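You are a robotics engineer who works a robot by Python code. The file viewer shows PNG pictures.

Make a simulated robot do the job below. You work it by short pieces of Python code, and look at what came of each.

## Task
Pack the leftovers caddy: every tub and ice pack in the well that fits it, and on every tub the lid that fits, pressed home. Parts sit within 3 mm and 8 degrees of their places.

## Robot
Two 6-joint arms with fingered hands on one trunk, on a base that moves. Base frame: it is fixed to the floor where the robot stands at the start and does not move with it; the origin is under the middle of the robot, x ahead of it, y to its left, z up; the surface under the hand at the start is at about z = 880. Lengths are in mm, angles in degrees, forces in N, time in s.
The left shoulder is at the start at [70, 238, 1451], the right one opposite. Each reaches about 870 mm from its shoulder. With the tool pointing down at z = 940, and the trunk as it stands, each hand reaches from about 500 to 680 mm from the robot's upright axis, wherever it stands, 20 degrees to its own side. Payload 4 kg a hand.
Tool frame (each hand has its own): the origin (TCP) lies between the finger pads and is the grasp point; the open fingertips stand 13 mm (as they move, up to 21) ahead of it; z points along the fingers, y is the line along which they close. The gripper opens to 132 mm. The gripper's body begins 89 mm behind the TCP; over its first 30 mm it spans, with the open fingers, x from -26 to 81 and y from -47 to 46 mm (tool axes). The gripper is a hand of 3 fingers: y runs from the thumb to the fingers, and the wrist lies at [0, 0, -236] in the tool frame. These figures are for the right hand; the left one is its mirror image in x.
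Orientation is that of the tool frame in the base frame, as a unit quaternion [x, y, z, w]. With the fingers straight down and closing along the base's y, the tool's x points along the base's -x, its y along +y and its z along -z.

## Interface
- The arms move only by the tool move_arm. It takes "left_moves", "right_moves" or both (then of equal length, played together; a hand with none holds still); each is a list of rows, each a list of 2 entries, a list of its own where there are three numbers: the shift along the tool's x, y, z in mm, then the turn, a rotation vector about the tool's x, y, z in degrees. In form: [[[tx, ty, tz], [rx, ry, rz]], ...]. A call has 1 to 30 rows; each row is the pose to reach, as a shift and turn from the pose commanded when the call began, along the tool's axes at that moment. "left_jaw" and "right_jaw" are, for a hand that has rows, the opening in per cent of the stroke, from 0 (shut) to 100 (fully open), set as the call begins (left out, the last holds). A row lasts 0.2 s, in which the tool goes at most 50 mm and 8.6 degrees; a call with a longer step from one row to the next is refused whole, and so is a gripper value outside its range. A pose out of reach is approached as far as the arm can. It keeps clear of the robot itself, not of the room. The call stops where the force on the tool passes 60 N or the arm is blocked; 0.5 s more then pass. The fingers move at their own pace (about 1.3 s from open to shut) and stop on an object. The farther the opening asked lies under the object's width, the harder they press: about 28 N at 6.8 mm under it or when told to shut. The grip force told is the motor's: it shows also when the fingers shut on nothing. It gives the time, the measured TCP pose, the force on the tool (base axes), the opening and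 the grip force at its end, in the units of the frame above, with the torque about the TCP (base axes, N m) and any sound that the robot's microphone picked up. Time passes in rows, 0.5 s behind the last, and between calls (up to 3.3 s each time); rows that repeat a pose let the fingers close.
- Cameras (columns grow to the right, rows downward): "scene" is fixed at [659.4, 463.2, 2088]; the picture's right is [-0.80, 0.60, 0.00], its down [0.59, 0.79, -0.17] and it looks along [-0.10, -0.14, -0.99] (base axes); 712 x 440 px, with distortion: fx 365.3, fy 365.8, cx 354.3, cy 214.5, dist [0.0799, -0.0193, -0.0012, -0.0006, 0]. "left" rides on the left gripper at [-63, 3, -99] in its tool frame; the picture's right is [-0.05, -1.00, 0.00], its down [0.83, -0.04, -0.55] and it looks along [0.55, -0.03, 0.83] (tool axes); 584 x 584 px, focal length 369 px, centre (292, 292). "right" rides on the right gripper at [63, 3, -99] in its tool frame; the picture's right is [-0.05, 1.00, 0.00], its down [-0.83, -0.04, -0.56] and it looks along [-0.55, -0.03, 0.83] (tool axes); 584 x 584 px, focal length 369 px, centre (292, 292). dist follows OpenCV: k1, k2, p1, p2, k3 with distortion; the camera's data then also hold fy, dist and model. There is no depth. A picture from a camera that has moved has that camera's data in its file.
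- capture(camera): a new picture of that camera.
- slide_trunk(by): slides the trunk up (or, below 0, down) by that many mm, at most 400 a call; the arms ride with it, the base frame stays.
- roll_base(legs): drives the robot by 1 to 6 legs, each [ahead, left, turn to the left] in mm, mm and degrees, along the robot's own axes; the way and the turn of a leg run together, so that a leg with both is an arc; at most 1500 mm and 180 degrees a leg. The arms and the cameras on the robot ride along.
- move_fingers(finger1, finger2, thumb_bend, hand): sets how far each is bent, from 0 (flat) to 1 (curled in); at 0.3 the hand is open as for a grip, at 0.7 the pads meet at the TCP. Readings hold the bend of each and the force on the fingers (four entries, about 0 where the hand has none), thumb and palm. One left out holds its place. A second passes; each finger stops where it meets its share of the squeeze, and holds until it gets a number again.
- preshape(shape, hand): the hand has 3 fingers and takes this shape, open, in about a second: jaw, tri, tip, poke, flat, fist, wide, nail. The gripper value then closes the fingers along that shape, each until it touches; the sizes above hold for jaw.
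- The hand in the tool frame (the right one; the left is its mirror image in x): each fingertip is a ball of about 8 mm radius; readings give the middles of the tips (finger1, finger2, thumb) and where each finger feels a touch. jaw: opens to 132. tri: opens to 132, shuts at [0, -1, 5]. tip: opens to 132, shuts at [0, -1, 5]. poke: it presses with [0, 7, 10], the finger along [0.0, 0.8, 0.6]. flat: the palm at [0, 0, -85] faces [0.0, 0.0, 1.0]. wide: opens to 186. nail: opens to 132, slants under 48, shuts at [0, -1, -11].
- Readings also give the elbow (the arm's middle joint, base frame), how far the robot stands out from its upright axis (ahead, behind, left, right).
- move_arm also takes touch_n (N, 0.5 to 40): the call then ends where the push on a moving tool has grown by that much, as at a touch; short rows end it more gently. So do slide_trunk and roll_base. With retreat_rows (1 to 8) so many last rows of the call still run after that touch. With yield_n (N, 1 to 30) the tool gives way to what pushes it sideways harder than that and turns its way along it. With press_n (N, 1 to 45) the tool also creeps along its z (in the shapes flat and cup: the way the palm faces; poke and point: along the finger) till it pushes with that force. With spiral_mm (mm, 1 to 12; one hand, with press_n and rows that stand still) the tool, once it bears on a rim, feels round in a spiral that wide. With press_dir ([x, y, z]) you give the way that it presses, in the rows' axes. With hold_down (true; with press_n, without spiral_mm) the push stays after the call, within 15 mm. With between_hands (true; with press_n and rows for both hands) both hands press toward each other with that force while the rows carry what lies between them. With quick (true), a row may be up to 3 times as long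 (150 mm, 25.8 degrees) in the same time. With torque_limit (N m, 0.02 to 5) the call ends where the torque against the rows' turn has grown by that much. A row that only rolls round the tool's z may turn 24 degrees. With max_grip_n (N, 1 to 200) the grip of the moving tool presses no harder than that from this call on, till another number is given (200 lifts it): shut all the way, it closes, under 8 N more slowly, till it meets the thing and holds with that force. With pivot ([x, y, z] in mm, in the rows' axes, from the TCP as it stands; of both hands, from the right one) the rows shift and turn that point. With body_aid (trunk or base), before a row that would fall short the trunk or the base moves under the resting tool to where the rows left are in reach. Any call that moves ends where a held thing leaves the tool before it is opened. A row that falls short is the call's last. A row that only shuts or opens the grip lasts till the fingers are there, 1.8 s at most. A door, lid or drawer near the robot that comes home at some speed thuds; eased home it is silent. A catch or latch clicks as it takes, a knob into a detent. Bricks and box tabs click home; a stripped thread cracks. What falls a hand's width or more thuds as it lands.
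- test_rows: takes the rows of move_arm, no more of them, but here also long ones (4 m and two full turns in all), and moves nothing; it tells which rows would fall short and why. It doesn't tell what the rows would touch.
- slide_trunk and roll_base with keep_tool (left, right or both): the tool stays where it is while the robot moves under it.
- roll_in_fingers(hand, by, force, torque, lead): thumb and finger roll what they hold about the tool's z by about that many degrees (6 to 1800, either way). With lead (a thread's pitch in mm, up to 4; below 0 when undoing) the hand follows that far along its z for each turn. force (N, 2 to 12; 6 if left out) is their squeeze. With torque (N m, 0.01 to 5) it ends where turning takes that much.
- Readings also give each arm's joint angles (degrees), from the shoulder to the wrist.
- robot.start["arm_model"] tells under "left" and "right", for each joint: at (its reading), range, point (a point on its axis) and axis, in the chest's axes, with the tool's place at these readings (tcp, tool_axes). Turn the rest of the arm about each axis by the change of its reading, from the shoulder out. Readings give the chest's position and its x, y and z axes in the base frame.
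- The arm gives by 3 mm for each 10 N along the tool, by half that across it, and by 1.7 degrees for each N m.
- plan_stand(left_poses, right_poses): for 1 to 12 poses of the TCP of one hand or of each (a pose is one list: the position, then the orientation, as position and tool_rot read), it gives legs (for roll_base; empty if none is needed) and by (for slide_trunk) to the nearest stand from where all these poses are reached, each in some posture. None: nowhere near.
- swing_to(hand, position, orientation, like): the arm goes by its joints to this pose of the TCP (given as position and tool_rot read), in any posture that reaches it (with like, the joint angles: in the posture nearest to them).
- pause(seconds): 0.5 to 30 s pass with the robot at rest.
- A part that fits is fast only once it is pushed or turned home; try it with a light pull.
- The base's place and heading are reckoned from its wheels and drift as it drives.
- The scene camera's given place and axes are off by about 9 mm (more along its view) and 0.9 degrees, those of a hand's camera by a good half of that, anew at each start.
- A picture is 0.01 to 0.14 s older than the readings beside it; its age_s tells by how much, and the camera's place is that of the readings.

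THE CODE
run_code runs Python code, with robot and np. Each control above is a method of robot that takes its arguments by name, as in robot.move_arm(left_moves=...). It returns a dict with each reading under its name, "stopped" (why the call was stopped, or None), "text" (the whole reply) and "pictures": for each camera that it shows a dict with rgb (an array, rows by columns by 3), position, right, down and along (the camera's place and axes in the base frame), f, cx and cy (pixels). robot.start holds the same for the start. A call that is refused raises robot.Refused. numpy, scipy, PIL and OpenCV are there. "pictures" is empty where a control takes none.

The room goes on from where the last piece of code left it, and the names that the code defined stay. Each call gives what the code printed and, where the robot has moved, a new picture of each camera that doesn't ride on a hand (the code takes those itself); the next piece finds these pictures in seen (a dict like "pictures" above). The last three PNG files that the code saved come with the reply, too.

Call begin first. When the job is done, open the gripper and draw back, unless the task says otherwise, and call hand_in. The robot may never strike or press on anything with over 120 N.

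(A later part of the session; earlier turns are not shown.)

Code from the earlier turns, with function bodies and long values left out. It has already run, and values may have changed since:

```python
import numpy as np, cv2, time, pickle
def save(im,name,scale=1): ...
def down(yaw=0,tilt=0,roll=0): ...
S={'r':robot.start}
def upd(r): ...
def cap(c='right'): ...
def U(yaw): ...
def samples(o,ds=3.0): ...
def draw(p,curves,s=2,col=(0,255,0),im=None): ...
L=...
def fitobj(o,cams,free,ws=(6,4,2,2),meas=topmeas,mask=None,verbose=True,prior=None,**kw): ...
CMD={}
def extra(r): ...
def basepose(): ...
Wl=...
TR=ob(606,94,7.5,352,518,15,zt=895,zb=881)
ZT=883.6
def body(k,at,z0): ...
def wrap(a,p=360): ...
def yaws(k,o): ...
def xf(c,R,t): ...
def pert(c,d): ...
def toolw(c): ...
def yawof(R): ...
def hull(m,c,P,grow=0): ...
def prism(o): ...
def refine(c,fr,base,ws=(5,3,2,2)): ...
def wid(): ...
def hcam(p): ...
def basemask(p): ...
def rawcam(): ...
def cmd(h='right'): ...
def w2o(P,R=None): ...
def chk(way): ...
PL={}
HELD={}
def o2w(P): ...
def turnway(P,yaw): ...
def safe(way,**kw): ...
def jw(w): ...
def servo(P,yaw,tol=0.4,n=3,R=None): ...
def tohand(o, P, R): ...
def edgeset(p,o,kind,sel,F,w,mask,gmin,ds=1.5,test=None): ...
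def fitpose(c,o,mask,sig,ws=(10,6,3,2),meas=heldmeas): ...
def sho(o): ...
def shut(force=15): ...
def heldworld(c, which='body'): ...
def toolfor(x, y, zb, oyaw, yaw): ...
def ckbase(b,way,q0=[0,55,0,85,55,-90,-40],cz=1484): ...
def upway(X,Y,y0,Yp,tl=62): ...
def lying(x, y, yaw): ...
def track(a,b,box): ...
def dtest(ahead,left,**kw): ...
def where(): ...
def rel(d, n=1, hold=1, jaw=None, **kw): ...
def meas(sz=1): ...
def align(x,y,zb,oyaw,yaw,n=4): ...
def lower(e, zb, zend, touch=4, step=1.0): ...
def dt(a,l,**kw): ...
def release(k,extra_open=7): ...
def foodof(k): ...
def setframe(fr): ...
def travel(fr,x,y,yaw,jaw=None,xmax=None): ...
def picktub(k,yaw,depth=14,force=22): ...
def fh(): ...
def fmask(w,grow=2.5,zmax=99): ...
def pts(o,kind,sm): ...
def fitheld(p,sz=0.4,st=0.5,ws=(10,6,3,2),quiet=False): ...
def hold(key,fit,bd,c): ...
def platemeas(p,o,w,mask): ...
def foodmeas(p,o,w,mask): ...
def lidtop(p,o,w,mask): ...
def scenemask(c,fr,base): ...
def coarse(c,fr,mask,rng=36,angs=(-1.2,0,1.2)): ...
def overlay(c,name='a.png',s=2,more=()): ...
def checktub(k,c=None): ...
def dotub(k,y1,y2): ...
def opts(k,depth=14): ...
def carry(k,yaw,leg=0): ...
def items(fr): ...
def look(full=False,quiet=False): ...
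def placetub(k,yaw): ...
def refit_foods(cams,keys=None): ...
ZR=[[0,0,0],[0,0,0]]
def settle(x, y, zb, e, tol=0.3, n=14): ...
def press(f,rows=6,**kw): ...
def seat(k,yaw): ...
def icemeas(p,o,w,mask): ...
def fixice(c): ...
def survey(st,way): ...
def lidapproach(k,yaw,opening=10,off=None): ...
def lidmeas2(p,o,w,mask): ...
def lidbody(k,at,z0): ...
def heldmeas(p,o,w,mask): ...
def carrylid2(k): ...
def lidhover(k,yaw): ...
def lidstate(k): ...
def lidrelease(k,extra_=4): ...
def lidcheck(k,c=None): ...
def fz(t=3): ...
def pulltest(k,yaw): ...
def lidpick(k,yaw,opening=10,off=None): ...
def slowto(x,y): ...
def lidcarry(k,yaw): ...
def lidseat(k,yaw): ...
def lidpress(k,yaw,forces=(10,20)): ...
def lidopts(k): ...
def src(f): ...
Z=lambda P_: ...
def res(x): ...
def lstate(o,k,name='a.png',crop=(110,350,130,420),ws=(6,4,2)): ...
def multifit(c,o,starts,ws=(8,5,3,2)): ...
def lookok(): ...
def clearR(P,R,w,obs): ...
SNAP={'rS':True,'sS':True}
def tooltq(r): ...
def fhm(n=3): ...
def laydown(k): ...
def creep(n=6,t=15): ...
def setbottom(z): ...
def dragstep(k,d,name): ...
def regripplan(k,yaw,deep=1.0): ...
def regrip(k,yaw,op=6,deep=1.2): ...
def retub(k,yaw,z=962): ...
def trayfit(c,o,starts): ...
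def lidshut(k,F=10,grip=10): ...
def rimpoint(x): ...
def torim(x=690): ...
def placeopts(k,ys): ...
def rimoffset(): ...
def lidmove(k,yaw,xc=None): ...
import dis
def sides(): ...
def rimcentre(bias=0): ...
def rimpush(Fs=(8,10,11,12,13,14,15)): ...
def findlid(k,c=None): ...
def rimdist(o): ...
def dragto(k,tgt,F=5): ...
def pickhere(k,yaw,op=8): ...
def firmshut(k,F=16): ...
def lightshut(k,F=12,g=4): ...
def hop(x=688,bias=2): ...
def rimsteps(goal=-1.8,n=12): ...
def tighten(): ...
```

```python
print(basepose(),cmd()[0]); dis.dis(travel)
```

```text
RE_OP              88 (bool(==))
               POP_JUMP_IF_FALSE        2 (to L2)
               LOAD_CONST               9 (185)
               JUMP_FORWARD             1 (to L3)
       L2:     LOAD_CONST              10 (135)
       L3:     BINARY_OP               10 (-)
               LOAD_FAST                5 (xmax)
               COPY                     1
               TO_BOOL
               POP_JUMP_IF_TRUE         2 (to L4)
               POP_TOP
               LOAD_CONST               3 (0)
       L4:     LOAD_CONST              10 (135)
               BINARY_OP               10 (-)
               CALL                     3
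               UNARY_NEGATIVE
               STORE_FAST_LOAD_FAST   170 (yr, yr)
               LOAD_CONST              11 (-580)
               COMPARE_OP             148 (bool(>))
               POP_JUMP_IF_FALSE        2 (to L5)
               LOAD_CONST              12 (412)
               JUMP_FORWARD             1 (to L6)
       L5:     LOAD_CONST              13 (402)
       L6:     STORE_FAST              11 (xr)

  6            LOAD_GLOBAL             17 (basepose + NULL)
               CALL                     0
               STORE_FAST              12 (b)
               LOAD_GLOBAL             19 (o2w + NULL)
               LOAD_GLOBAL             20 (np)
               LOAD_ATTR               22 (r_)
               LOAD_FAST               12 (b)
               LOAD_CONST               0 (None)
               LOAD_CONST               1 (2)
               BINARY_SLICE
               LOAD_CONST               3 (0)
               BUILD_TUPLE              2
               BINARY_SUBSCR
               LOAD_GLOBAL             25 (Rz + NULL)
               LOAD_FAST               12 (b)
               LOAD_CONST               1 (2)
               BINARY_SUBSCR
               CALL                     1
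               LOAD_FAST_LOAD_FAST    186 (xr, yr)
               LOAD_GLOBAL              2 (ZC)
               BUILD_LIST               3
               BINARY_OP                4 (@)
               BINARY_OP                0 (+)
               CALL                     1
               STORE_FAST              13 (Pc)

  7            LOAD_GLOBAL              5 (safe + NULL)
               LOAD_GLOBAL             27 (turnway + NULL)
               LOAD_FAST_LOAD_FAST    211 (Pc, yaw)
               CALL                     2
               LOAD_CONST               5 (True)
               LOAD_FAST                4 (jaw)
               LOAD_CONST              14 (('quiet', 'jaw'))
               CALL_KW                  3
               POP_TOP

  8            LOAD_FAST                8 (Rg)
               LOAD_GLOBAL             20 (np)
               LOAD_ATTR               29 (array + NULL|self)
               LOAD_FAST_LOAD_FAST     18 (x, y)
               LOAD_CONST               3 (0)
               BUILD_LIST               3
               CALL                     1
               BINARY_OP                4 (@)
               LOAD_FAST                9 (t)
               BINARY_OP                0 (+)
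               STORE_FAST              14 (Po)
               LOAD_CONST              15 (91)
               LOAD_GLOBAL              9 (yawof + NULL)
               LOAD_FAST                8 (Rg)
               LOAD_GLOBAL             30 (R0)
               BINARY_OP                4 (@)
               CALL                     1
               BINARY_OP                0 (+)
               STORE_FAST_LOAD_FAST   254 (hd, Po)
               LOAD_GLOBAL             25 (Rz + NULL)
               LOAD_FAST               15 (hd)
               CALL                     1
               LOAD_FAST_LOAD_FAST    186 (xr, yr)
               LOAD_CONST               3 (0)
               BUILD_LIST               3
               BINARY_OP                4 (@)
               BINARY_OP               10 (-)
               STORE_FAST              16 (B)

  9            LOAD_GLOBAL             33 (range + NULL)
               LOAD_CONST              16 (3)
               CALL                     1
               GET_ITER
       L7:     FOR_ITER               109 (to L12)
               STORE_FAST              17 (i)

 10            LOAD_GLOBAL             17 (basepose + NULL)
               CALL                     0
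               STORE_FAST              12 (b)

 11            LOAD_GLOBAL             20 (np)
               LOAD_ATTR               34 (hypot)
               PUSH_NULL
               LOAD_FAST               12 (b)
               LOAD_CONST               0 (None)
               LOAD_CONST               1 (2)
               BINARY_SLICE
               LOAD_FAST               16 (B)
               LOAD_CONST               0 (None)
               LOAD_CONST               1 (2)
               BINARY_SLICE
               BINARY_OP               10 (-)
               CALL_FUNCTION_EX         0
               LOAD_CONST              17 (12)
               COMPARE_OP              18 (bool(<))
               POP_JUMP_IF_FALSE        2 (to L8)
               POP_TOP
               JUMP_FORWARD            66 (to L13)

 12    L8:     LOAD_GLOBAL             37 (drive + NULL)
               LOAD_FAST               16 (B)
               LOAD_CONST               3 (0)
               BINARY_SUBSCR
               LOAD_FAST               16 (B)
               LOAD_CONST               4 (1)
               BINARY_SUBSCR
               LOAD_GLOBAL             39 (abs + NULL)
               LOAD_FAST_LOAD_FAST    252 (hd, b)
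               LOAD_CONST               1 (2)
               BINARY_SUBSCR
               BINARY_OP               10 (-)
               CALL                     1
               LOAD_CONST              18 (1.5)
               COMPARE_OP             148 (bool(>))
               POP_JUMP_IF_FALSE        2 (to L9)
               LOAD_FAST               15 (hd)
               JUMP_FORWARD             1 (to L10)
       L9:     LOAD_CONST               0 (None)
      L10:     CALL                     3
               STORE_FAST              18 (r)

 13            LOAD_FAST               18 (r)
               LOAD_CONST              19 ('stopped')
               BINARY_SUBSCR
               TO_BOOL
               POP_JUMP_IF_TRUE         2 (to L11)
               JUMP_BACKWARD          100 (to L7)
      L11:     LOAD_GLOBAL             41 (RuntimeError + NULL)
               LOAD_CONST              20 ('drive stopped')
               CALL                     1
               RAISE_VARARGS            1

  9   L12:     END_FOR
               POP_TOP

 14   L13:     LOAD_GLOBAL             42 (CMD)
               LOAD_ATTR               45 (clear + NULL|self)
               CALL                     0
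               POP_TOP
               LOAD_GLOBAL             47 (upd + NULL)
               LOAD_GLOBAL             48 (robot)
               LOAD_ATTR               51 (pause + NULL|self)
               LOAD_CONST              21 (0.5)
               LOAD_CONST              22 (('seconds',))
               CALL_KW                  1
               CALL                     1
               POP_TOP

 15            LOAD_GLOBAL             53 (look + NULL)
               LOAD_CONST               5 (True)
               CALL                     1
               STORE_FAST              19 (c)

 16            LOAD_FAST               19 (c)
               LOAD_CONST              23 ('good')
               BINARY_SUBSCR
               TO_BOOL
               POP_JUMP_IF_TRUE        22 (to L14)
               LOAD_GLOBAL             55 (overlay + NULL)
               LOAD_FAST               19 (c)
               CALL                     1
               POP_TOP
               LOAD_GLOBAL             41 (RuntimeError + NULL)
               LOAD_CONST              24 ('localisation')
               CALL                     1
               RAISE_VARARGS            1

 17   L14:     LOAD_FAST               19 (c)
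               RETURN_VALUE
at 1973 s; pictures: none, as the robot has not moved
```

```python
def relpose():
    b=basepose(); B=o2w(np.r_[b[:2],0]); return B, cmd()[0]-B
print(relpose()); setbottom(926); B,d=relpose(); P,R=cmd(); Pn=np.array([B[0]+575,B[1]+412,P[2]]); print(Pn)
safe([(Pn,R)],quiet=True,step=8,hold=1); fh(); print(relpose())
c=lidmove('cL',-50,xc=508); overlay(c,'b.png',1.5); fh(); print(relpose())
```

```text
(array([ 75.54, -99.08,   0.  ]), array([608.79, 468.61, 907.22]))
[650.54 312.92 933.08]
    held x -1.13 y -0.29 zt 1.30 yaw -7.89 tx 0.09 ty -0.53 n 66 med 0.07 53.3 [5.6, 4.3] 9.7
(array([ 75.54, -99.08,   0.  ]), array([575.  , 412.  , 933.08]))
    held x -1.13 y -0.31 zt 1.29 yaw -7.89 tx 0.14 ty -0.54 n 66 med 0.07 53.3 [5.7, 4.3] 9.6
  drove to [612.99 287.78 930.9 ] base [44.3, -137.7, 75.3]
    held x -1.12 y -0.30 zt 1.27 yaw -7.89 tx 0.10 ty -0.57 n 66 med 0.07 53.3 [5.6, 4.4] 9.7
  drove to [510.   255.3  933.42] base [-69.8, -142.1, 75.3]
    held x -1.13 y -0.30 zt 1.33 yaw -7.89 tx 0.05 ty -0.50 n 66 med 0.07 53.3 [5.7, 4.3] 9.7
look n 116 med 0.07 sd 0.16 tool [507.13 254.06 931.83] yaw 7.66 tilt [0.1  0.79] shift [-2.87 -1.24 -1.58] 0.10 
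look n 242 med 0.12 sd 0.14 tool [507.91 253.13 931.46] yaw -50.21 tilt [0.02 0.09] shift [-0.52  0.49 -0.32] 0.06 
  drove to [510.08 523.95 934.49] base [0.9, 138.7, 74.8]
    held x -1.09 y -0.29 zt 1.70 yaw -7.89 tx 0.04 ty -0.16 n 26 med 0.09 52.7 [5.7, 3.7] 9.3
look n 10 med 0.08 sd 1.26 tool [531.08 539.61 963.47] yaw -55.92 tilt [0.05 0.08] shift [21.55 16.49  0.01] -5.36 BAD
  drove to [718.01 653.44 964.14] base [239.1, 215.2, 74.5]
    held x -1.15 y -0.34 zt 1.36 yaw -7.89 tx -0.27 ty 0.48 n 65 med 0.06 52.8 [5.5, 4.5] 9.8
look n 134 med 0.16 sd 0.10 tool [716.67 664.75 962.89] yaw -50.60 tilt [-0.07  0.07] shift [-1.33 11.31 -1.25] 0.21 
  carry time 21.700000000000045
    held x -1.16 y -0.33 zt 1.38 yaw -7.89 tx -0.30 ty 0.52 n 65 med 0.06 52.8 [5.5, 4.5] 9.8
(array([138.13, 265.68,   0.  ]), array([578.54, 399.06, 962.89]))
at 1998 s; pictures: scene, b.png
```

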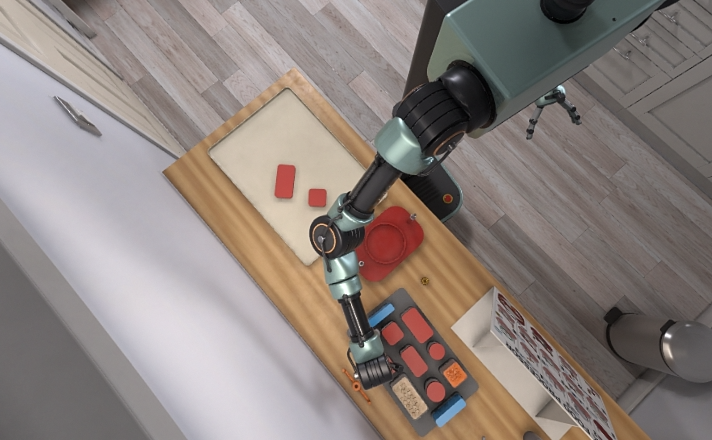

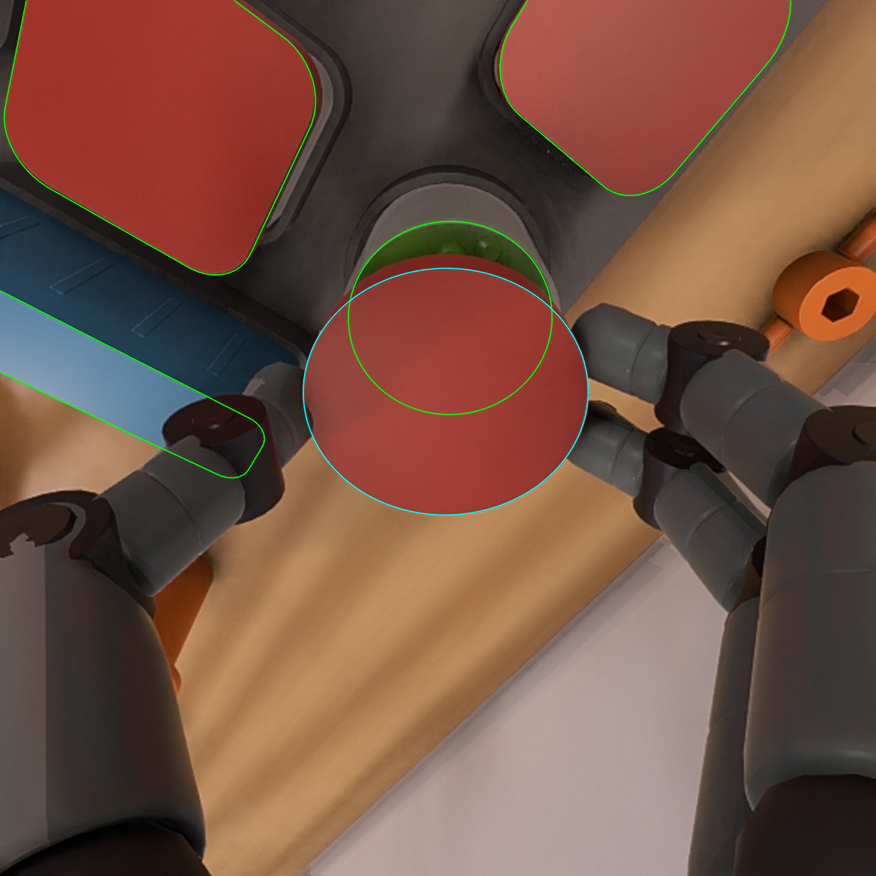

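```python
def retub2(k,yaw,views=((10,975),(18,990))):
    p=PL[k]; cams=[]; u=U(yaw)
    for d,z_ in views:
        P,R=toolfor(p['x']+d*u[0],p['y']+d*u[1],z_,p['yaw'],yaw); safe([(P,R)],quiet=True,step=8,astep=3,hold=1); cams.append(lookok())
    fh(); o=foodof(k); o0=dict(o); c=cams[-1]
    r=fitobj(o,cams,['x','y']+([] if o['round'] else ['yaw']),ws=(4,2,2),mask=basemask(c),verbose=True); print('  tub moved',o['x']-o0['x'],o['y']-o0['y'],o['yaw']-o0['yaw'],'off well',o['x']-Wl[k]['x'],o['y']-Wl[k]['y'])
    save(draw(c,[pts(o,'t',samples(o,1))],1.5,(255,255,0)),'b.png',1)
    P,R=toolfor(p['x'],p['y'],960,p['yaw'],yaw); safe([(P,R)],quiet=True,step=8,astep=3,hold=1); return o,o0
o,o0=retub2('cL',-50)
if np.hypot(o['x']-o0['x'],o['y']-o0['y'])<1.5:
    PL['cL'].update(x=(o['x']+o0['x'])/2,y=(o['y']+o0['y'])/2); fh(); HELD['ref']=dict(HELD['fit']); lidseat('cL',-50)
```

```text
held x -1.10 y -0.30 zt 1.35 yaw -7.89 tx -0.26 ty 0.54 n 63 med 0.08 52.8 [5.4, 4.4] 9.7
{'x': 713.34, 'y': 670.39} n 86 med 0.21 in 0.99
  tub moved 0.0012463200666843477 0.02100714324535602 0.0 off well 0.9093235042678316 0.0491732835912444
    held x -1.14 y -0.34 zt 1.42 yaw -7.89 tx -0.23 ty 0.58 n 65 med 0.09 52.8 [5.6, 4.4] 9.6
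  above [ 1.49 -0.52 -0.48]
  align [ 0.16  0.47 -0.12] yaw 0.00 tilt [0.34 0.1 ]
  sample [ 0.74 -0.2   1.34] mean [ 0.37 -0.1   0.97]
  sample [-0.03 -0.21  0.06] mean [-0.01 -0.07 -0.38]
  settled after 0 [-0.02 -0.21  0.06]
  press 2.5 F [-0.5, -0.8, 1.5] T [-0.02, 0.0, 0.01] z 938.5
  lid rel rim [ 0.56 -0.21 -6.65] yaw 0.00 tilt [0.42 0.1 ] | in hand x -1.05 y -0.36 zt 1.59 yaw -7.89 tx -0.40 ty 0.89 66 0.07 [5.5, 4.4, 0.1, 0.0, 9.9, 0.0]
  press 5 F [0.3, 0.0, 3.9] T [-0.01, 0.0, 0.0] z 936.8
  lid rel rim [ 0.61 -0.26 -6.83] yaw 0.00 tilt [0.51 0.23] | in hand x -0.98 y -0.29 zt 2.21 yaw -7.89 tx -0.64 ty 0.82 64 0.06 [5.8, 4.6, 0.0, 0.1, 9.9, 0.0]
   > heard: snap
  opened 66.0 [0.0, 0.0, 0.0, 0.0, 0.0, 0.0]
  lid cL rel tub 0.52 0.26 top over rim 2.35 yaw 0.00 tilt 0.11 0.48 83 0.08 0.25
  press 10 F [-1.0, -1.5, 8.7] T [0.06, 0.0, 0.03] z 954.1
  press 20 F [-0.4, -2.6, 18.3] T [-0.01, 0.08, -0.02] z 953.8
  lid cL rel tub 0.40 0.56 top over rim 2.37 yaw 0.00 tilt 0.29 0.64 79 0.07 0.31
at 2024 s; pictures: scene, b.png, a.png
```

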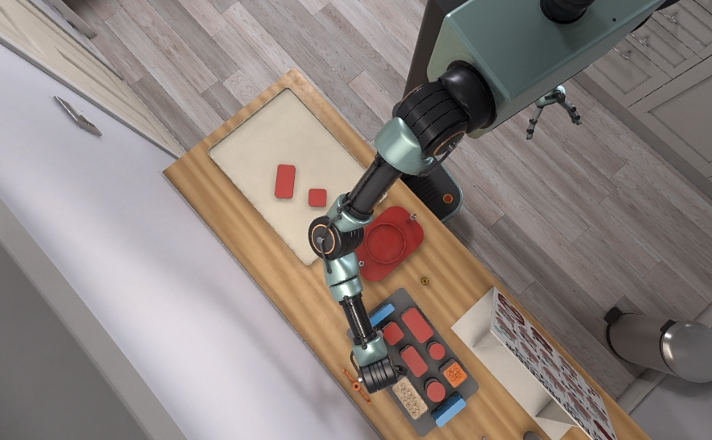

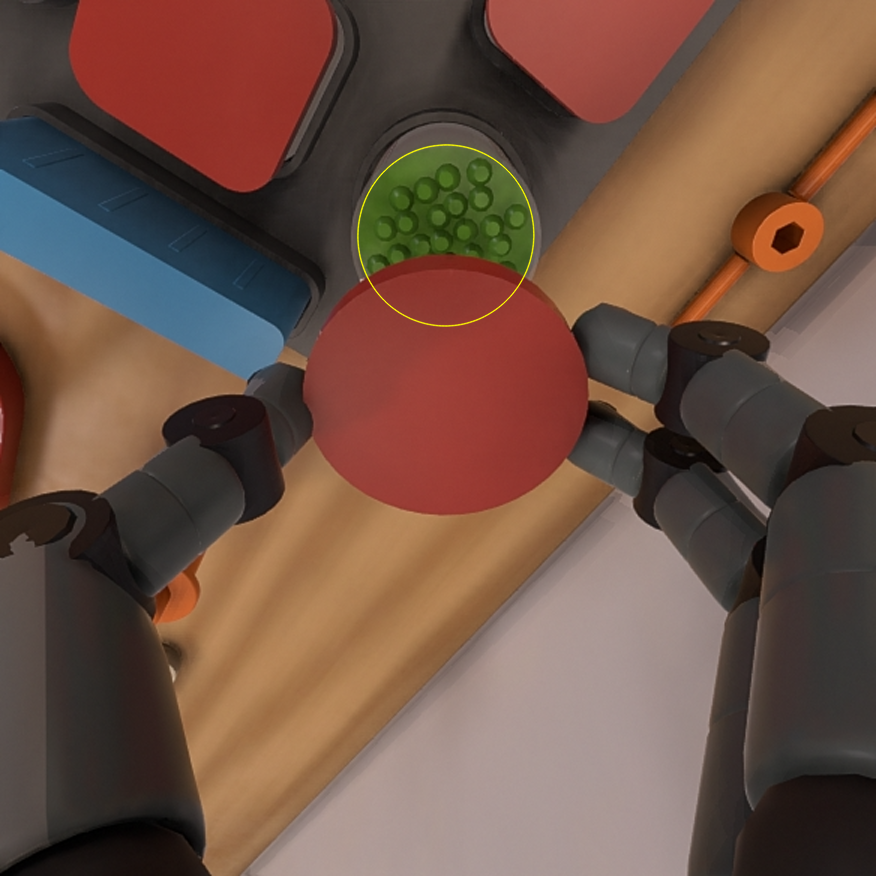

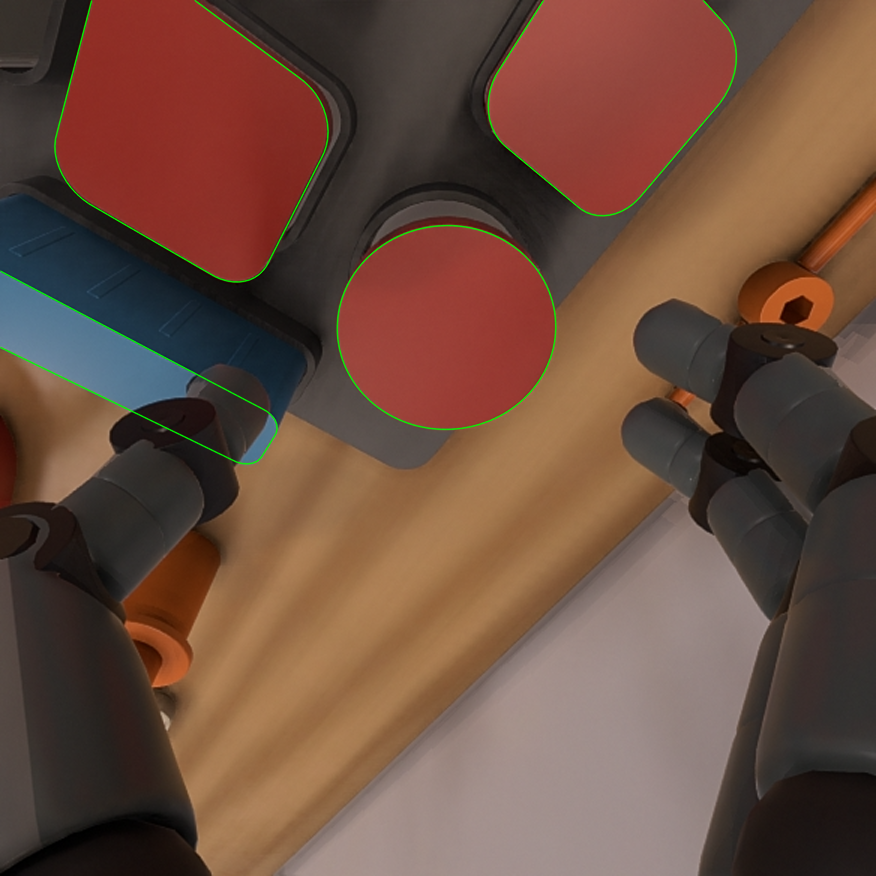

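```python
SNAP['cL']=True; print(relpose())
def stage(k,x=692):
    q=rimpoint(x)-62*U(TR['yaw']+90); B=heldworld(rawcam()[1])[0]; print('  bottom',B[2])
    P,R=toolfor(B[0],B[1],max(B[2],ZT+4.5),TR['yaw'],TR['yaw']); safe([(P,R)],quiet=True,step=5,astep=3,hold=1); fh()
    slowto(q[0],q[1]); print('   thumb/finger side %.2f %.2f'%sides(),heldworld(rawcam()[1])[0])
k='sL'; o=L[k]; c=travel('tray',o['x'],o['y'],o['yaw'],jw(o['b']+8)); c=lookok()
safe([([o['x'],o['y'],ZT+75],down(o['yaw']))],quiet=True,hold=1,step=30); c=lookok(); findlid(k,c)
pickhere(k,o['yaw']); lightshut(k); stage(k); save(cap()['rgb'],'b.png',1.5)
```

```text
(array([139.4 , 263.93,   0.  ]), array([573.84, 407.43, 978.77]))
base [58.4, -244.4, 75.4] stop None
base [46.4, -244.9, 75.5] stop None
look n 222 med 0.17 sd 0.29 tool [ 599.52  185.63 1110.18] yaw 54.64 tilt [-0.14 -0.1 ] shift [-1.42 -8.58  0.79] 0.18 
  found sL size 61.0 59.3 x 597.54 y 197.76 zt 892.61 yaw 53.87 tx 0.00 ty 0.00 99 0.17
   (99, 0.05106279480757283) x 598.64 y 199.73 zt 892.61 yaw 53.83 tx 0.00 ty 0.00
   (100, 0.391045059664603) x 597.67 y 197.75 zt 892.61 yaw 53.75 tx 0.00 ty 0.00
  low err [-1.11  0.5   4.01]
  press 2.5 F [-0.5, -0.3, 1.5] T [0.0, -0.01, -0.01] z 897.8
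  shut 56.2 [2.9, 1.9, 0.0, 0.0, 4.9, 0.0] [0.02 0.03 0.04] [ 1.07  0.75 -1.19]
    held x -0.36 y -1.49 zt -4.80 yaw -0.14 tx -0.68 ty 0.15 n 83 med 0.06 56.2 [2.9, 1.9] 4.9
  press 12 F [-1.7, -2.3, 14.5] T [-0.16, 0.08, 0.0] z 897.7
   tool torque/force [0.07 0.16 0.  ] [  2.72  -0.6  -14.52] [8.2, 1.7, 0.0, 0.0, 10.8, 0.0]
    held x -0.36 y -1.86 zt -4.56 yaw -0.08 tx -0.58 ty 0.40 n 87 med 0.06 57.0 [8.2, 1.7] 10.8
   rolled [-0.04  0.41] [0.02 0.05 0.03] [  0.31  -1.84 -12.52] [7.8, 2.6, 0.0, 0.1, 9.4, 0.0]
   rolled [-0.08  0.14] [-0.    0.06  0.05] [  1.68   0.98 -13.39] [8.0, 2.6, 0.0, 0.0, 9.9, 0.0]
    held x -0.36 y -1.89 zt -4.50 yaw -0.12 tx -0.56 ty 0.10 n 86 med 0.06 57.0 [5.6, 1.8] 6.9
   thumb/finger side -4.21 -4.79 7.4 [[11.4, 34.2, 5.2], [-11.7, 34.3, 4.8], [0.4, -39.7, 3.7]]
    held x -0.36 y -1.57 zt -4.67 yaw -0.17 tx -0.65 ty -0.22 n 82 med 0.06 56.3 [3.3, 1.8] 3.8
   thumb/finger side -4.33 -5.01 1.9 [[12.3, 35.4, 5.2], [-12.3, 35.0, 5.4], [-0.3, -37.8, 3.6]]
    held x -0.36 y -1.48 zt -4.74 yaw -0.24 tx -0.73 ty -0.74 n 83 med 0.05 56.3 [1.4, 2.0] 3.3
   thumb/finger side -4.36 -5.11 0.0 [[12.3, 35.4, 5.2], [-12.3, 35.0, 5.4], [-0.3, -37.8, 3.6]]
    held x -0.39 y -1.48 zt -4.73 yaw -0.24 tx -0.73 ty -0.85 n 83 med 0.06 56.3 [1.5, 1.9] 3.4
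   thumb/finger side -4.36 -5.11 0.4 [[12.3, 35.4, 5.2], [-12.3, 35.0, 5.4], [-0.3, -37.8, 3.6]]
  bottom 887.0521354435372
    held x -0.35 y -1.31 zt -4.77 yaw -0.20 tx -0.84 ty -0.89 n 78 med 0.06 56.2 [3.0, 2.0] 6.5
  drove to [702.24 295.11 897.42] base [170.2, -171.4, 75.2]
    held x -0.32 y -1.77 zt -4.83 yaw -0.12 tx -0.47 ty -1.01 n 78 med 0.07 56.3 [3.3, 2.1] 5.7
   thumb/finger side -4.58 -5.07 [702.05 293.35 883.68]
at 2060 s; pictures: scene, a.png, b.png
```

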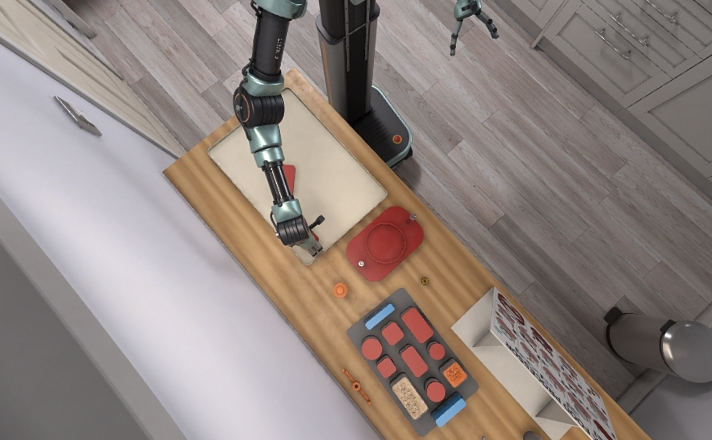

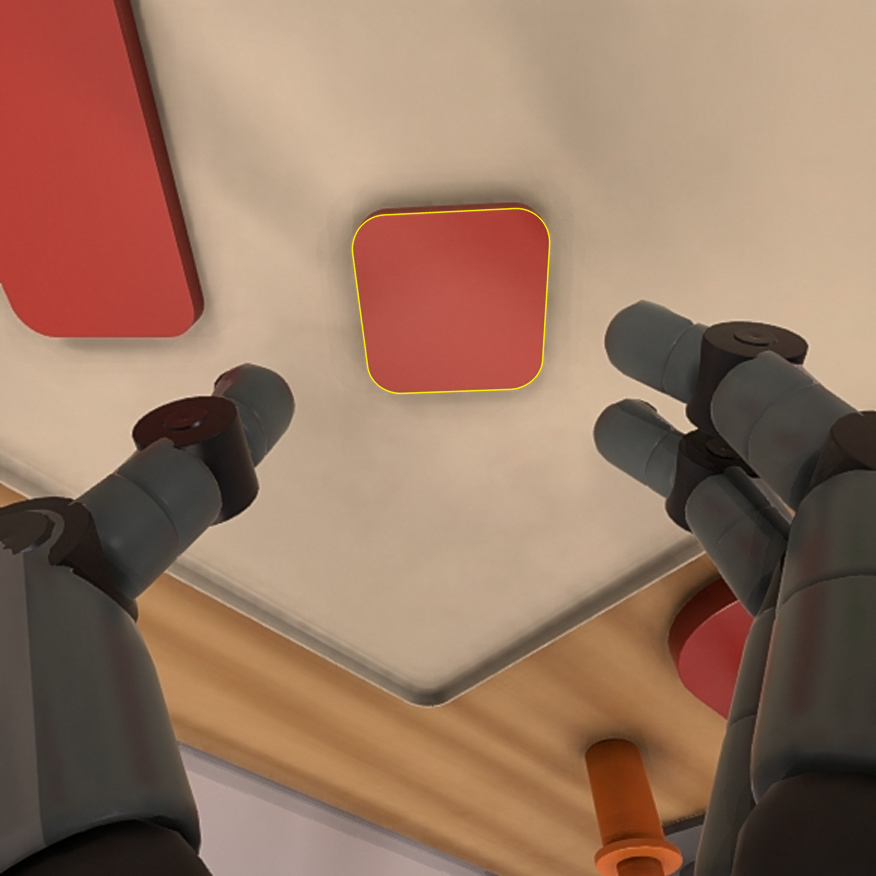

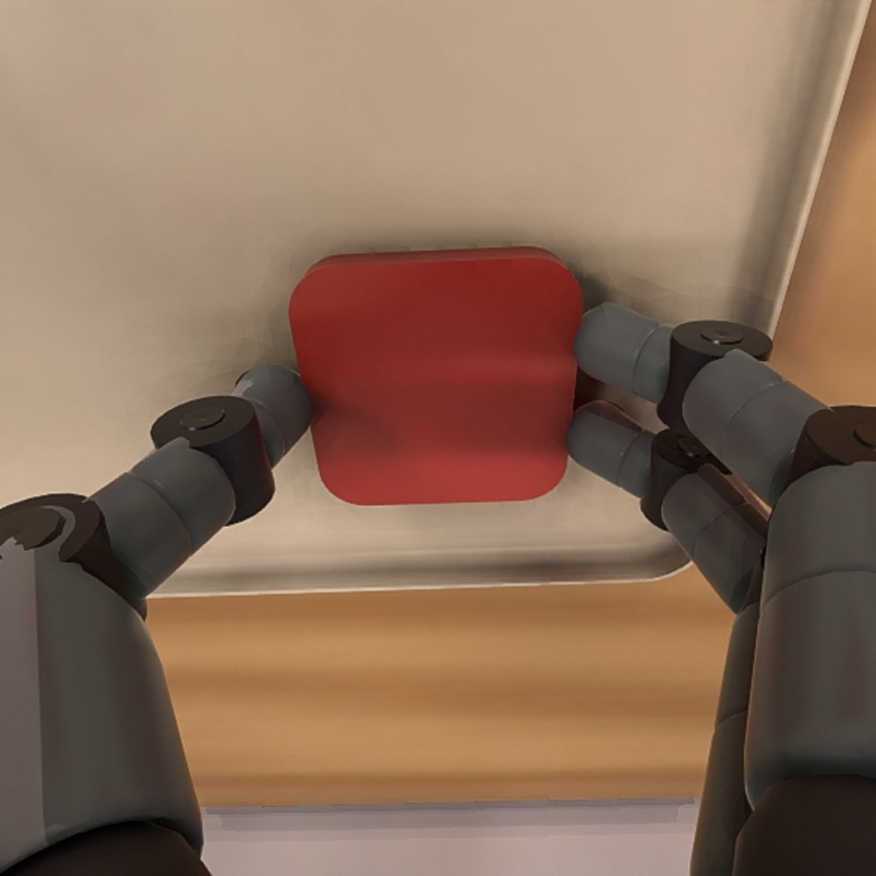

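```python
print(S['r']['right_wrist_force']); hop(bias=-1); save(cap()['rgb'],'b.png',1.5); rimsteps(goal=-1.5,n=14)
```

```text
[-1.1, -1.3, 3.5]
    held x -0.36 y -1.53 zt -4.95 yaw -0.15 tx -0.48 ty -1.25 n 77 med 0.06 56.3 [1.6, 1.8] 3.4
    held x -0.38 y -1.53 zt -4.97 yaw -0.14 tx -0.48 ty -1.31 n 82 med 0.06 56.3 [1.6, 1.9] 3.4
    held x -0.38 y -1.53 zt -5.02 yaw -0.13 tx -0.45 ty -1.40 n 82 med 0.07 56.3 [1.6, 1.8] 3.4
    held x -0.39 y -1.52 zt -5.03 yaw -0.14 tx -0.48 ty -1.45 n 82 med 0.07 56.3 [1.6, 1.9] 3.5
    held x -0.36 y -1.57 zt -5.14 yaw -0.07 tx -0.31 ty -1.67 n 74 med 0.07 56.3 [1.6, 1.7] 3.4
  rim outer edge rel lid [0.6 0.7 0.6 0.5 0.6 0.4 0.6 0.4 0.6 0.4 0.6 0.4 0.6 0.4]
  shift 0.26757432001356785
    held x -0.35 y -1.59 zt -5.14 yaw -0.06 tx -0.24 ty -1.68 n 72 med 0.07 56.3 [1.7, 1.9] 3.4
   thumb/finger side -5.02 -5.27 F 0.4
    held x -0.35 y -1.57 zt -5.12 yaw -0.09 tx -0.29 ty -1.62 n 71 med 0.07 56.3 [1.6, 1.8] 3.4
   thumb/finger side -4.97 -5.27 F -0.5
    held x -0.36 y -1.57 zt -5.08 yaw -0.09 tx -0.29 ty -1.58 n 68 med 0.07 56.3 [1.6, 1.8] 3.3
   thumb/finger side -4.93 -5.24 F 0.4
    held x -0.34 y -1.57 zt -4.95 yaw -0.07 tx -0.36 ty -1.33 n 68 med 0.07 56.3 [1.6, 1.6] 3.5
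   thumb/finger side -4.76 -5.13 F 0.9
    held x -0.36 y -1.55 zt -4.99 yaw -0.10 tx -0.36 ty -1.27 n 70 med 0.06 56.3 [1.6, 1.8] 3.4
   thumb/finger side -4.80 -5.18 F -0.7
    held x -0.19 y -1.52 zt -4.24 yaw -0.06 tx -0.65 ty -1.35 n 71 med 0.06 56.3 [1.7, 1.9] 3.5
   thumb/finger side -3.90 -4.58 F 2.2
    held x -0.03 y -1.40 zt -3.39 yaw -0.04 tx -0.85 ty -1.31 n 69 med 0.07 56.2 [2.0, 2.1] 3.6
   thumb/finger side -2.95 -3.82 F 3.9
    held x -0.03 y -1.38 zt -3.29 yaw -0.09 tx -0.91 ty -1.14 n 69 med 0.06 56.2 [1.8, 2.1] 3.7
   thumb/finger side -2.82 -3.76 F 4.7
    held x -0.01 y -1.51 zt -1.44 yaw 0.07 tx -2.20 ty -1.60 n 65 med 0.08 56.2 [1.6, 1.9] 3.8
   thumb/finger side -0.30 -2.58 F 3.5
    held x 0.28 y -1.33 zt 0.18 yaw -0.06 tx -0.63 ty -1.41 n 66 med 0.08 56.2 [1.5, 1.7] 3.2
   thumb/finger side 0.51 -0.14 F 3.0
at 2075 s; pictures: scene, b.png
```

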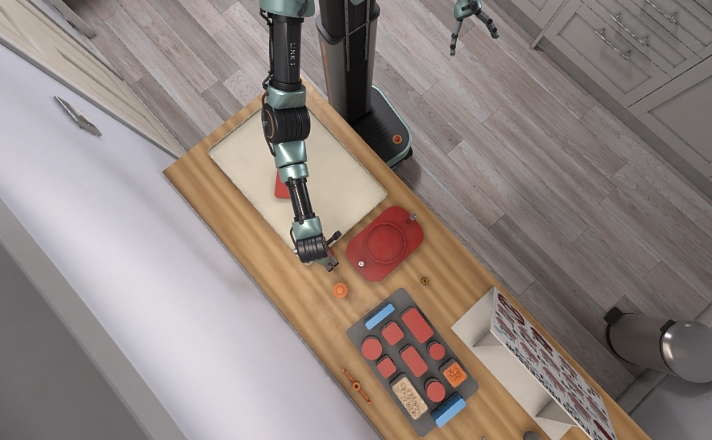

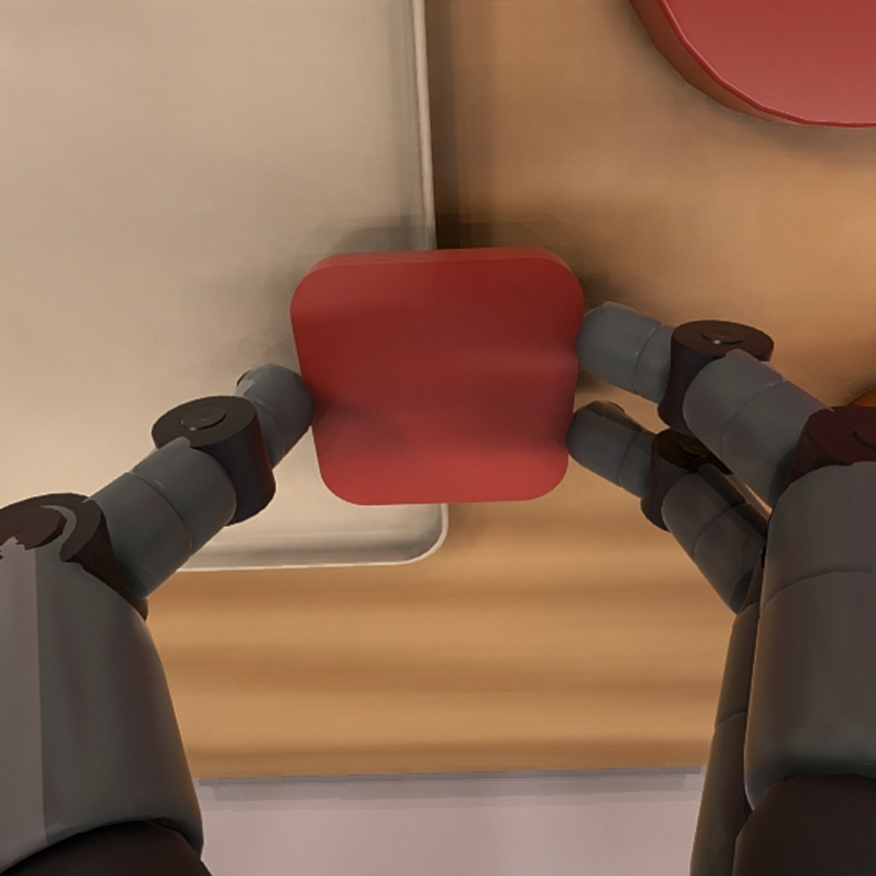

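```python
tighten(); placeopts('sL',(3,-87,93))
setbottom(926); B,d=relpose(); P,R=cmd(); Pn=np.array([B[0]+535,B[1]+412,P[2]]); safe([(Pn,R)],quiet=True,step=8,hold=1); fh()
keepPL=dict(PL['sL']); 
def lidmove(k,yaw,xc=None,dx=0):
    xc=xc or (518 if abs(yaw)<50 else 497); w=dict(PL[k]); w['x']+=dx; t0=S['r']['time_s']
    HELD['ref']=dict(HELD['fit']); setbottom(925); fh(); P=cmd()[0]; slowto(P[0]-40,290); slowto(xc,255); c=look(True)
    P=cmd()[0]; safe(turnway(P,yaw),quiet=True,hold=1,astep=5); look(True)
    if abs(cmd()[0][0]-xc)>8: slowto(xc,285)
    setbottom(926); setframe('caddy'); slowto(xc+1,535); setbottom(957); look(True)
    if w['y']>760: slowto(max(w['x'],600),690); look(True)
    slowto(w['x'],w['y']-(5 if w['y']>760 else 10)); c=look(True)
    if not c['good']: overlay(c); raise RuntimeError('localisation')
    if np.hypot(*(cmd()[0][:2]-[w['x'],w['y']]))>22: slowto(w['x'],w['y']); c=look(True)
    HELD['ref']=dict(HELD['fit']); print('  carry time',S['r']['time_s']-t0); return c
c=lidmove('sL',3,dx=35); overlay(c,'b.png',1.5); fh(); print(relpose())
sc=robot.capture(camera='scene')['pictures']['scene']; save(sc['rgb'][240:440,360:620],'a.png',4)
```

```text
held x 0.30 y -1.36 zt 0.54 yaw -0.12 tx -0.48 ty -1.12 n 69 med 0.08 54.2 [5.0, 4.9] 9.9
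    held x 0.40 y -1.47 zt -0.21 yaw -0.04 tx -0.14 ty 0.24 n 68 med 0.07 54.2 [4.9, 4.9] 9.7
   unloaded: thumb/finger side -0.14 -0.28
3 held [(11.6, 'i2'), (14.4, 'cS')] open 66 [(8.5, 'cS'), (9.1, 'i2')]
-87 held [(3.0, 'cM'), (32.5, 'i2')] open 66 [(-1.8, 'cM'), (32.5, 'i2')]
93 held [(4.8, 'cM'), (45.4, 'i2')] open 66 [(-0.9, 'cM'), (45.4, 'i2')]
    held x 0.46 y -1.39 zt -0.19 yaw -0.15 tx -0.34 ty 0.32 n 78 med 0.06 54.2 [4.9, 4.8] 9.7
    held x 0.47 y -1.39 zt -0.20 yaw -0.15 tx -0.35 ty 0.32 n 78 med 0.06 54.2 [4.9, 4.9] 9.8
  drove to [668.38 290.2  935.06] base [132.8, -161.4, 75.1]
    held x 0.49 y -1.40 zt -0.28 yaw -0.16 tx -0.33 ty 0.42 n 78 med 0.07 54.2 [4.9, 4.8] 9.7
  drove to [519.33 254.34 933.78] base [-24.1, -162.1, 74.8]
    held x 0.28 y -1.23 zt -0.47 yaw -0.31 tx -0.98 ty -1.88 n 75 med 0.07 53.9 [4.2, 5.0] 9.1
look n 65 med 0.08 sd 1.70 tool [514.1  255.03 933.78] yaw 7.68 tilt [-1.3   0.57] shift [-5.23  0.7  -0.  ] 0.24 BAD
look n 55 med 0.11 sd 0.51 tool [515.53 255.14 933.13] yaw 3.19 tilt [-0.1  -0.18] shift [-5.7   1.61 -0.37] 0.28 BAD
  drove to [517.88 534.34 935.65] base [53.4, 124.7, 74.7]
    held x 0.32 y -1.41 zt -0.61 yaw -0.23 tx -0.39 ty -1.21 n 45 med 0.10 53.9 [4.9, 4.3] 9.2
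look n 126 med 0.09 sd 0.38 tool [509.21 542.27 964.94] yaw 3.16 tilt [-0.01 -0.27] shift [-9.79  8.43 -0.  ] 0.49 
  drove to [598.03 687.21 965.8 ] base [175.5, 243.2, 74.9]
    held x 0.31 y -1.51 zt -0.29 yaw 0.35 tx -0.28 ty -1.27 n 18 med 0.06 53.9 [5.0, 4.3] 9.0
look n 307 med 0.34 sd 0.11 tool [598.9  691.24 965.68] yaw 3.43 tilt [-0.07 -0.11] shift [ 0.87  4.04 -0.11] 0.11 
  drove to [587.58 862.6  966.17] base [208.9, 413.3, 74.9]
    held x 0.17 y -1.49 zt 0.02 yaw -0.17 tx -0.36 ty -0.68 n 47 med 0.08 53.9 [5.0, 4.2] 9.3
look n 321 med 0.17 sd 0.05 tool [586.17 865.37 965.83] yaw 3.49 tilt [-0.18 -0.19] shift [-1.41  2.77 -0.34] 0.03 
  carry time 22.90000000000009
    held x 0.15 y -1.49 zt 0.04 yaw -0.16 tx -0.35 ty -0.67 n 47 med 0.07 53.9 [5.0, 4.2] 9.3
(array([ 50.31, 448.99,   0.  ]), array([535.86, 416.38, 965.83]))
at 2105 s; pictures: scene, b.png, a.png
```

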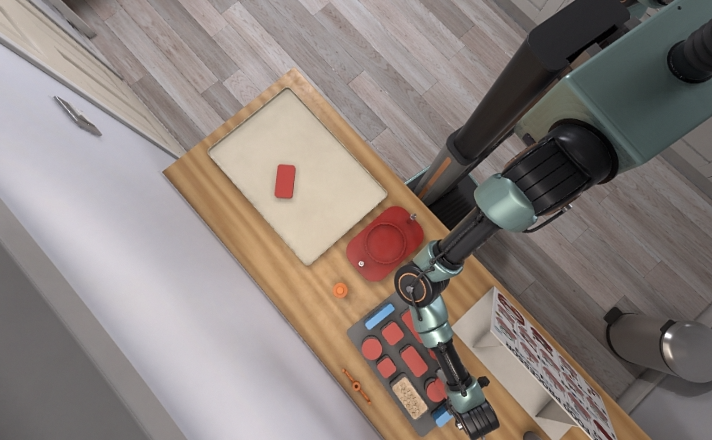

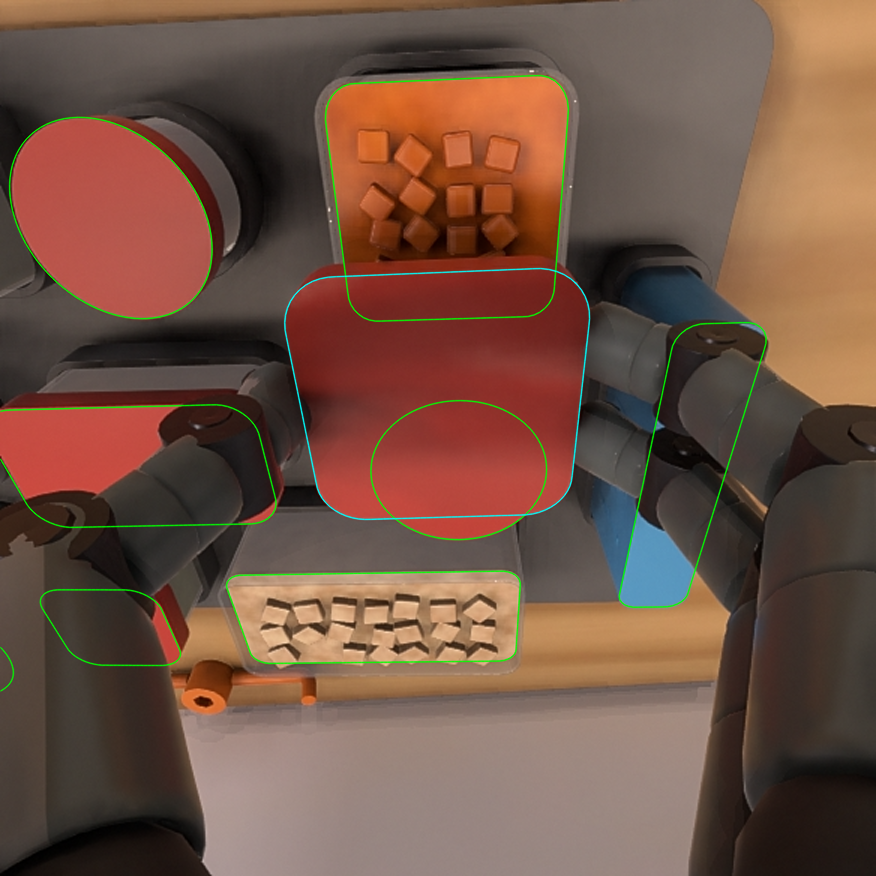

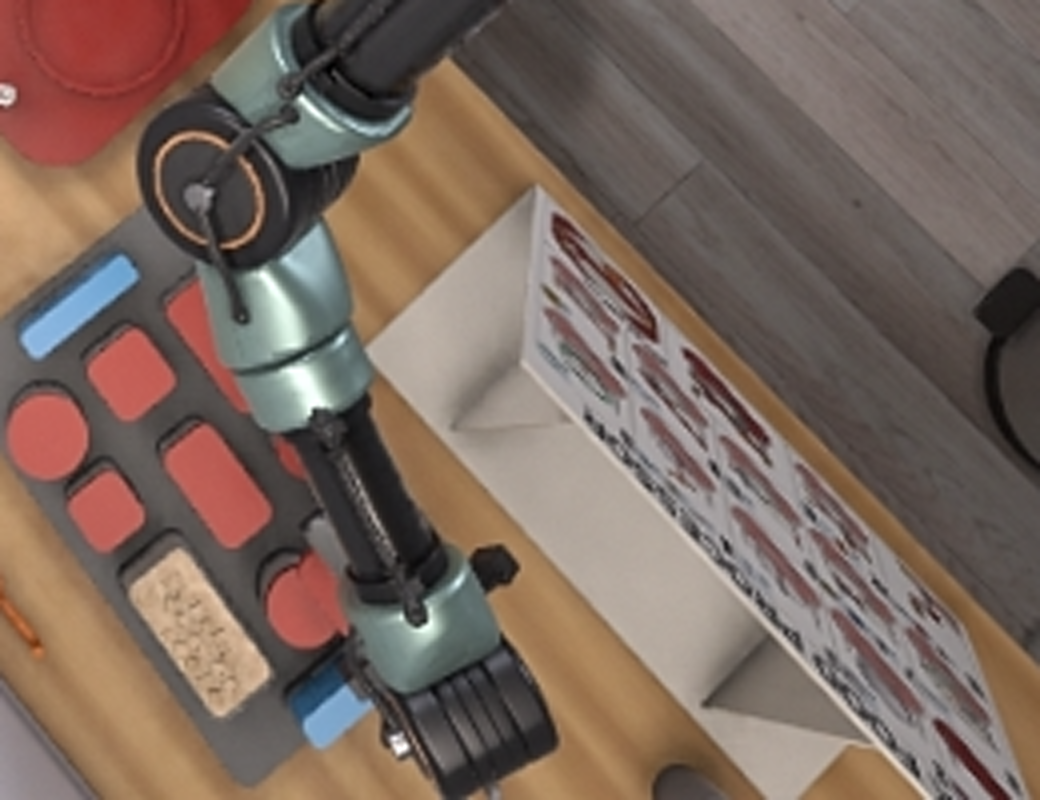

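```python
k='sL'; o=foodof(k); o0=dict(o); cams=[lookok(),lookok()]
fitobj(o,cams,['x','y','yaw'],ws=(4,2,2),mask=basemask(c),verbose=True); print(o['x']-o0['x'],o['y']-o0['y'],o['yaw']-o0['yaw'],'off well',o['x']-Wl[k]['x'],o['y']-Wl[k]['y'])
if np.hypot(o['x']-o0['x'],o['y']-o0['y'])<1.5:
    PL[k].update(x=(o['x']+o0['x'])/2,y=(o['y']+o0['y'])/2); slowto(PL[k]['x']+2,PL[k]['y']); c=look(True); fh(); HELD['ref']=dict(HELD['fit']); lidseat('sL',3)
```

```text
{'x': 552.79, 'y': 864.79, 'yaw': 93.08} n 110 med 0.14 in 1.00
-0.02349922727773901 -0.04729922292642641 0.04029364847090733 off well 0.516488364752604 -0.08939693708066443
  drove to [550.7  865.22 967.19] base [184.5, 413.2, 75.0]
    held x -0.02 y -1.50 zt -0.04 yaw -0.06 tx -0.27 ty -1.29 n 54 med 0.13 53.9 [4.9, 4.4] 9.3
look n 276 med 0.19 sd 0.12 tool [551.57 865.18 966.69] yaw 3.55 tilt [-0.01 -0.21] shift [ 0.87 -0.04 -0.5 ] 0.08 
    held x -0.00 y -1.53 zt -0.13 yaw 0.01 tx -0.19 ty -1.47 n 55 med 0.16 53.9 [4.9, 4.4] 9.3
  above [ 2.45 -0.44 -0.81]
  align [-0.41  0.46 -0.51] yaw -0.05 tilt [-0.06 -0.11]
  sample [-0.01  0.12  1.23] mean [-0.01  0.06  0.92]
  sample [ 0.17  0.43 -0.03] mean [ 0.06  0.14 -0.41]
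  settled after 7 [ 0.15 -0.19 -0.33]
  press 2.5 F [0.8, 0.0, 1.1] T [0.01, -0.03, 0.03] z 941.1
  lid rel rim [-0.39  0.41 -5.6 ] yaw -0.16 tilt [0.74 0.49] | in hand x 0.27 y -1.34 zt -0.13 yaw -0.16 tx -0.73 ty -0.19 75 0.08 [5.1, 4.3, 0.0, 0.1, 9.0, 0.0]
  press 5 F [1.0, 0.4, 4.3] T [0.04, -0.04, 0.0] z 941.4
  lid rel rim [-0.56  0.39 -6.07] yaw -0.21 tilt [0.1  0.04] | in hand x 0.26 y -1.43 zt 0.58 yaw -0.26 tx -0.43 ty -0.79 74 0.09 [4.7, 5.3, 0.1, 0.1, 9.6, 0.0]
   > heard: snap
  opened 67.0 [0.0, 0.0, 0.1, 0.1, 0.0, 0.1]
  lid sL rel tub -0.60 0.06 top over rim 2.93 yaw -0.31 tilt 0.04 -0.15 100 0.07 0.19
  press 10 F [1.3, -1.0, 11.2] T [-0.03, 0.0, 0.01] z 953.5
  press 20 F [1.1, -2.2, 19.0] T [-0.08, 0.07, 0.03] z 953.3
  lid sL rel tub -0.70 0.23 top over rim 3.12 yaw -0.20 tilt -0.04 -0.03 100 0.05 0.21
at 2133 s; pictures: scene, a.png
```

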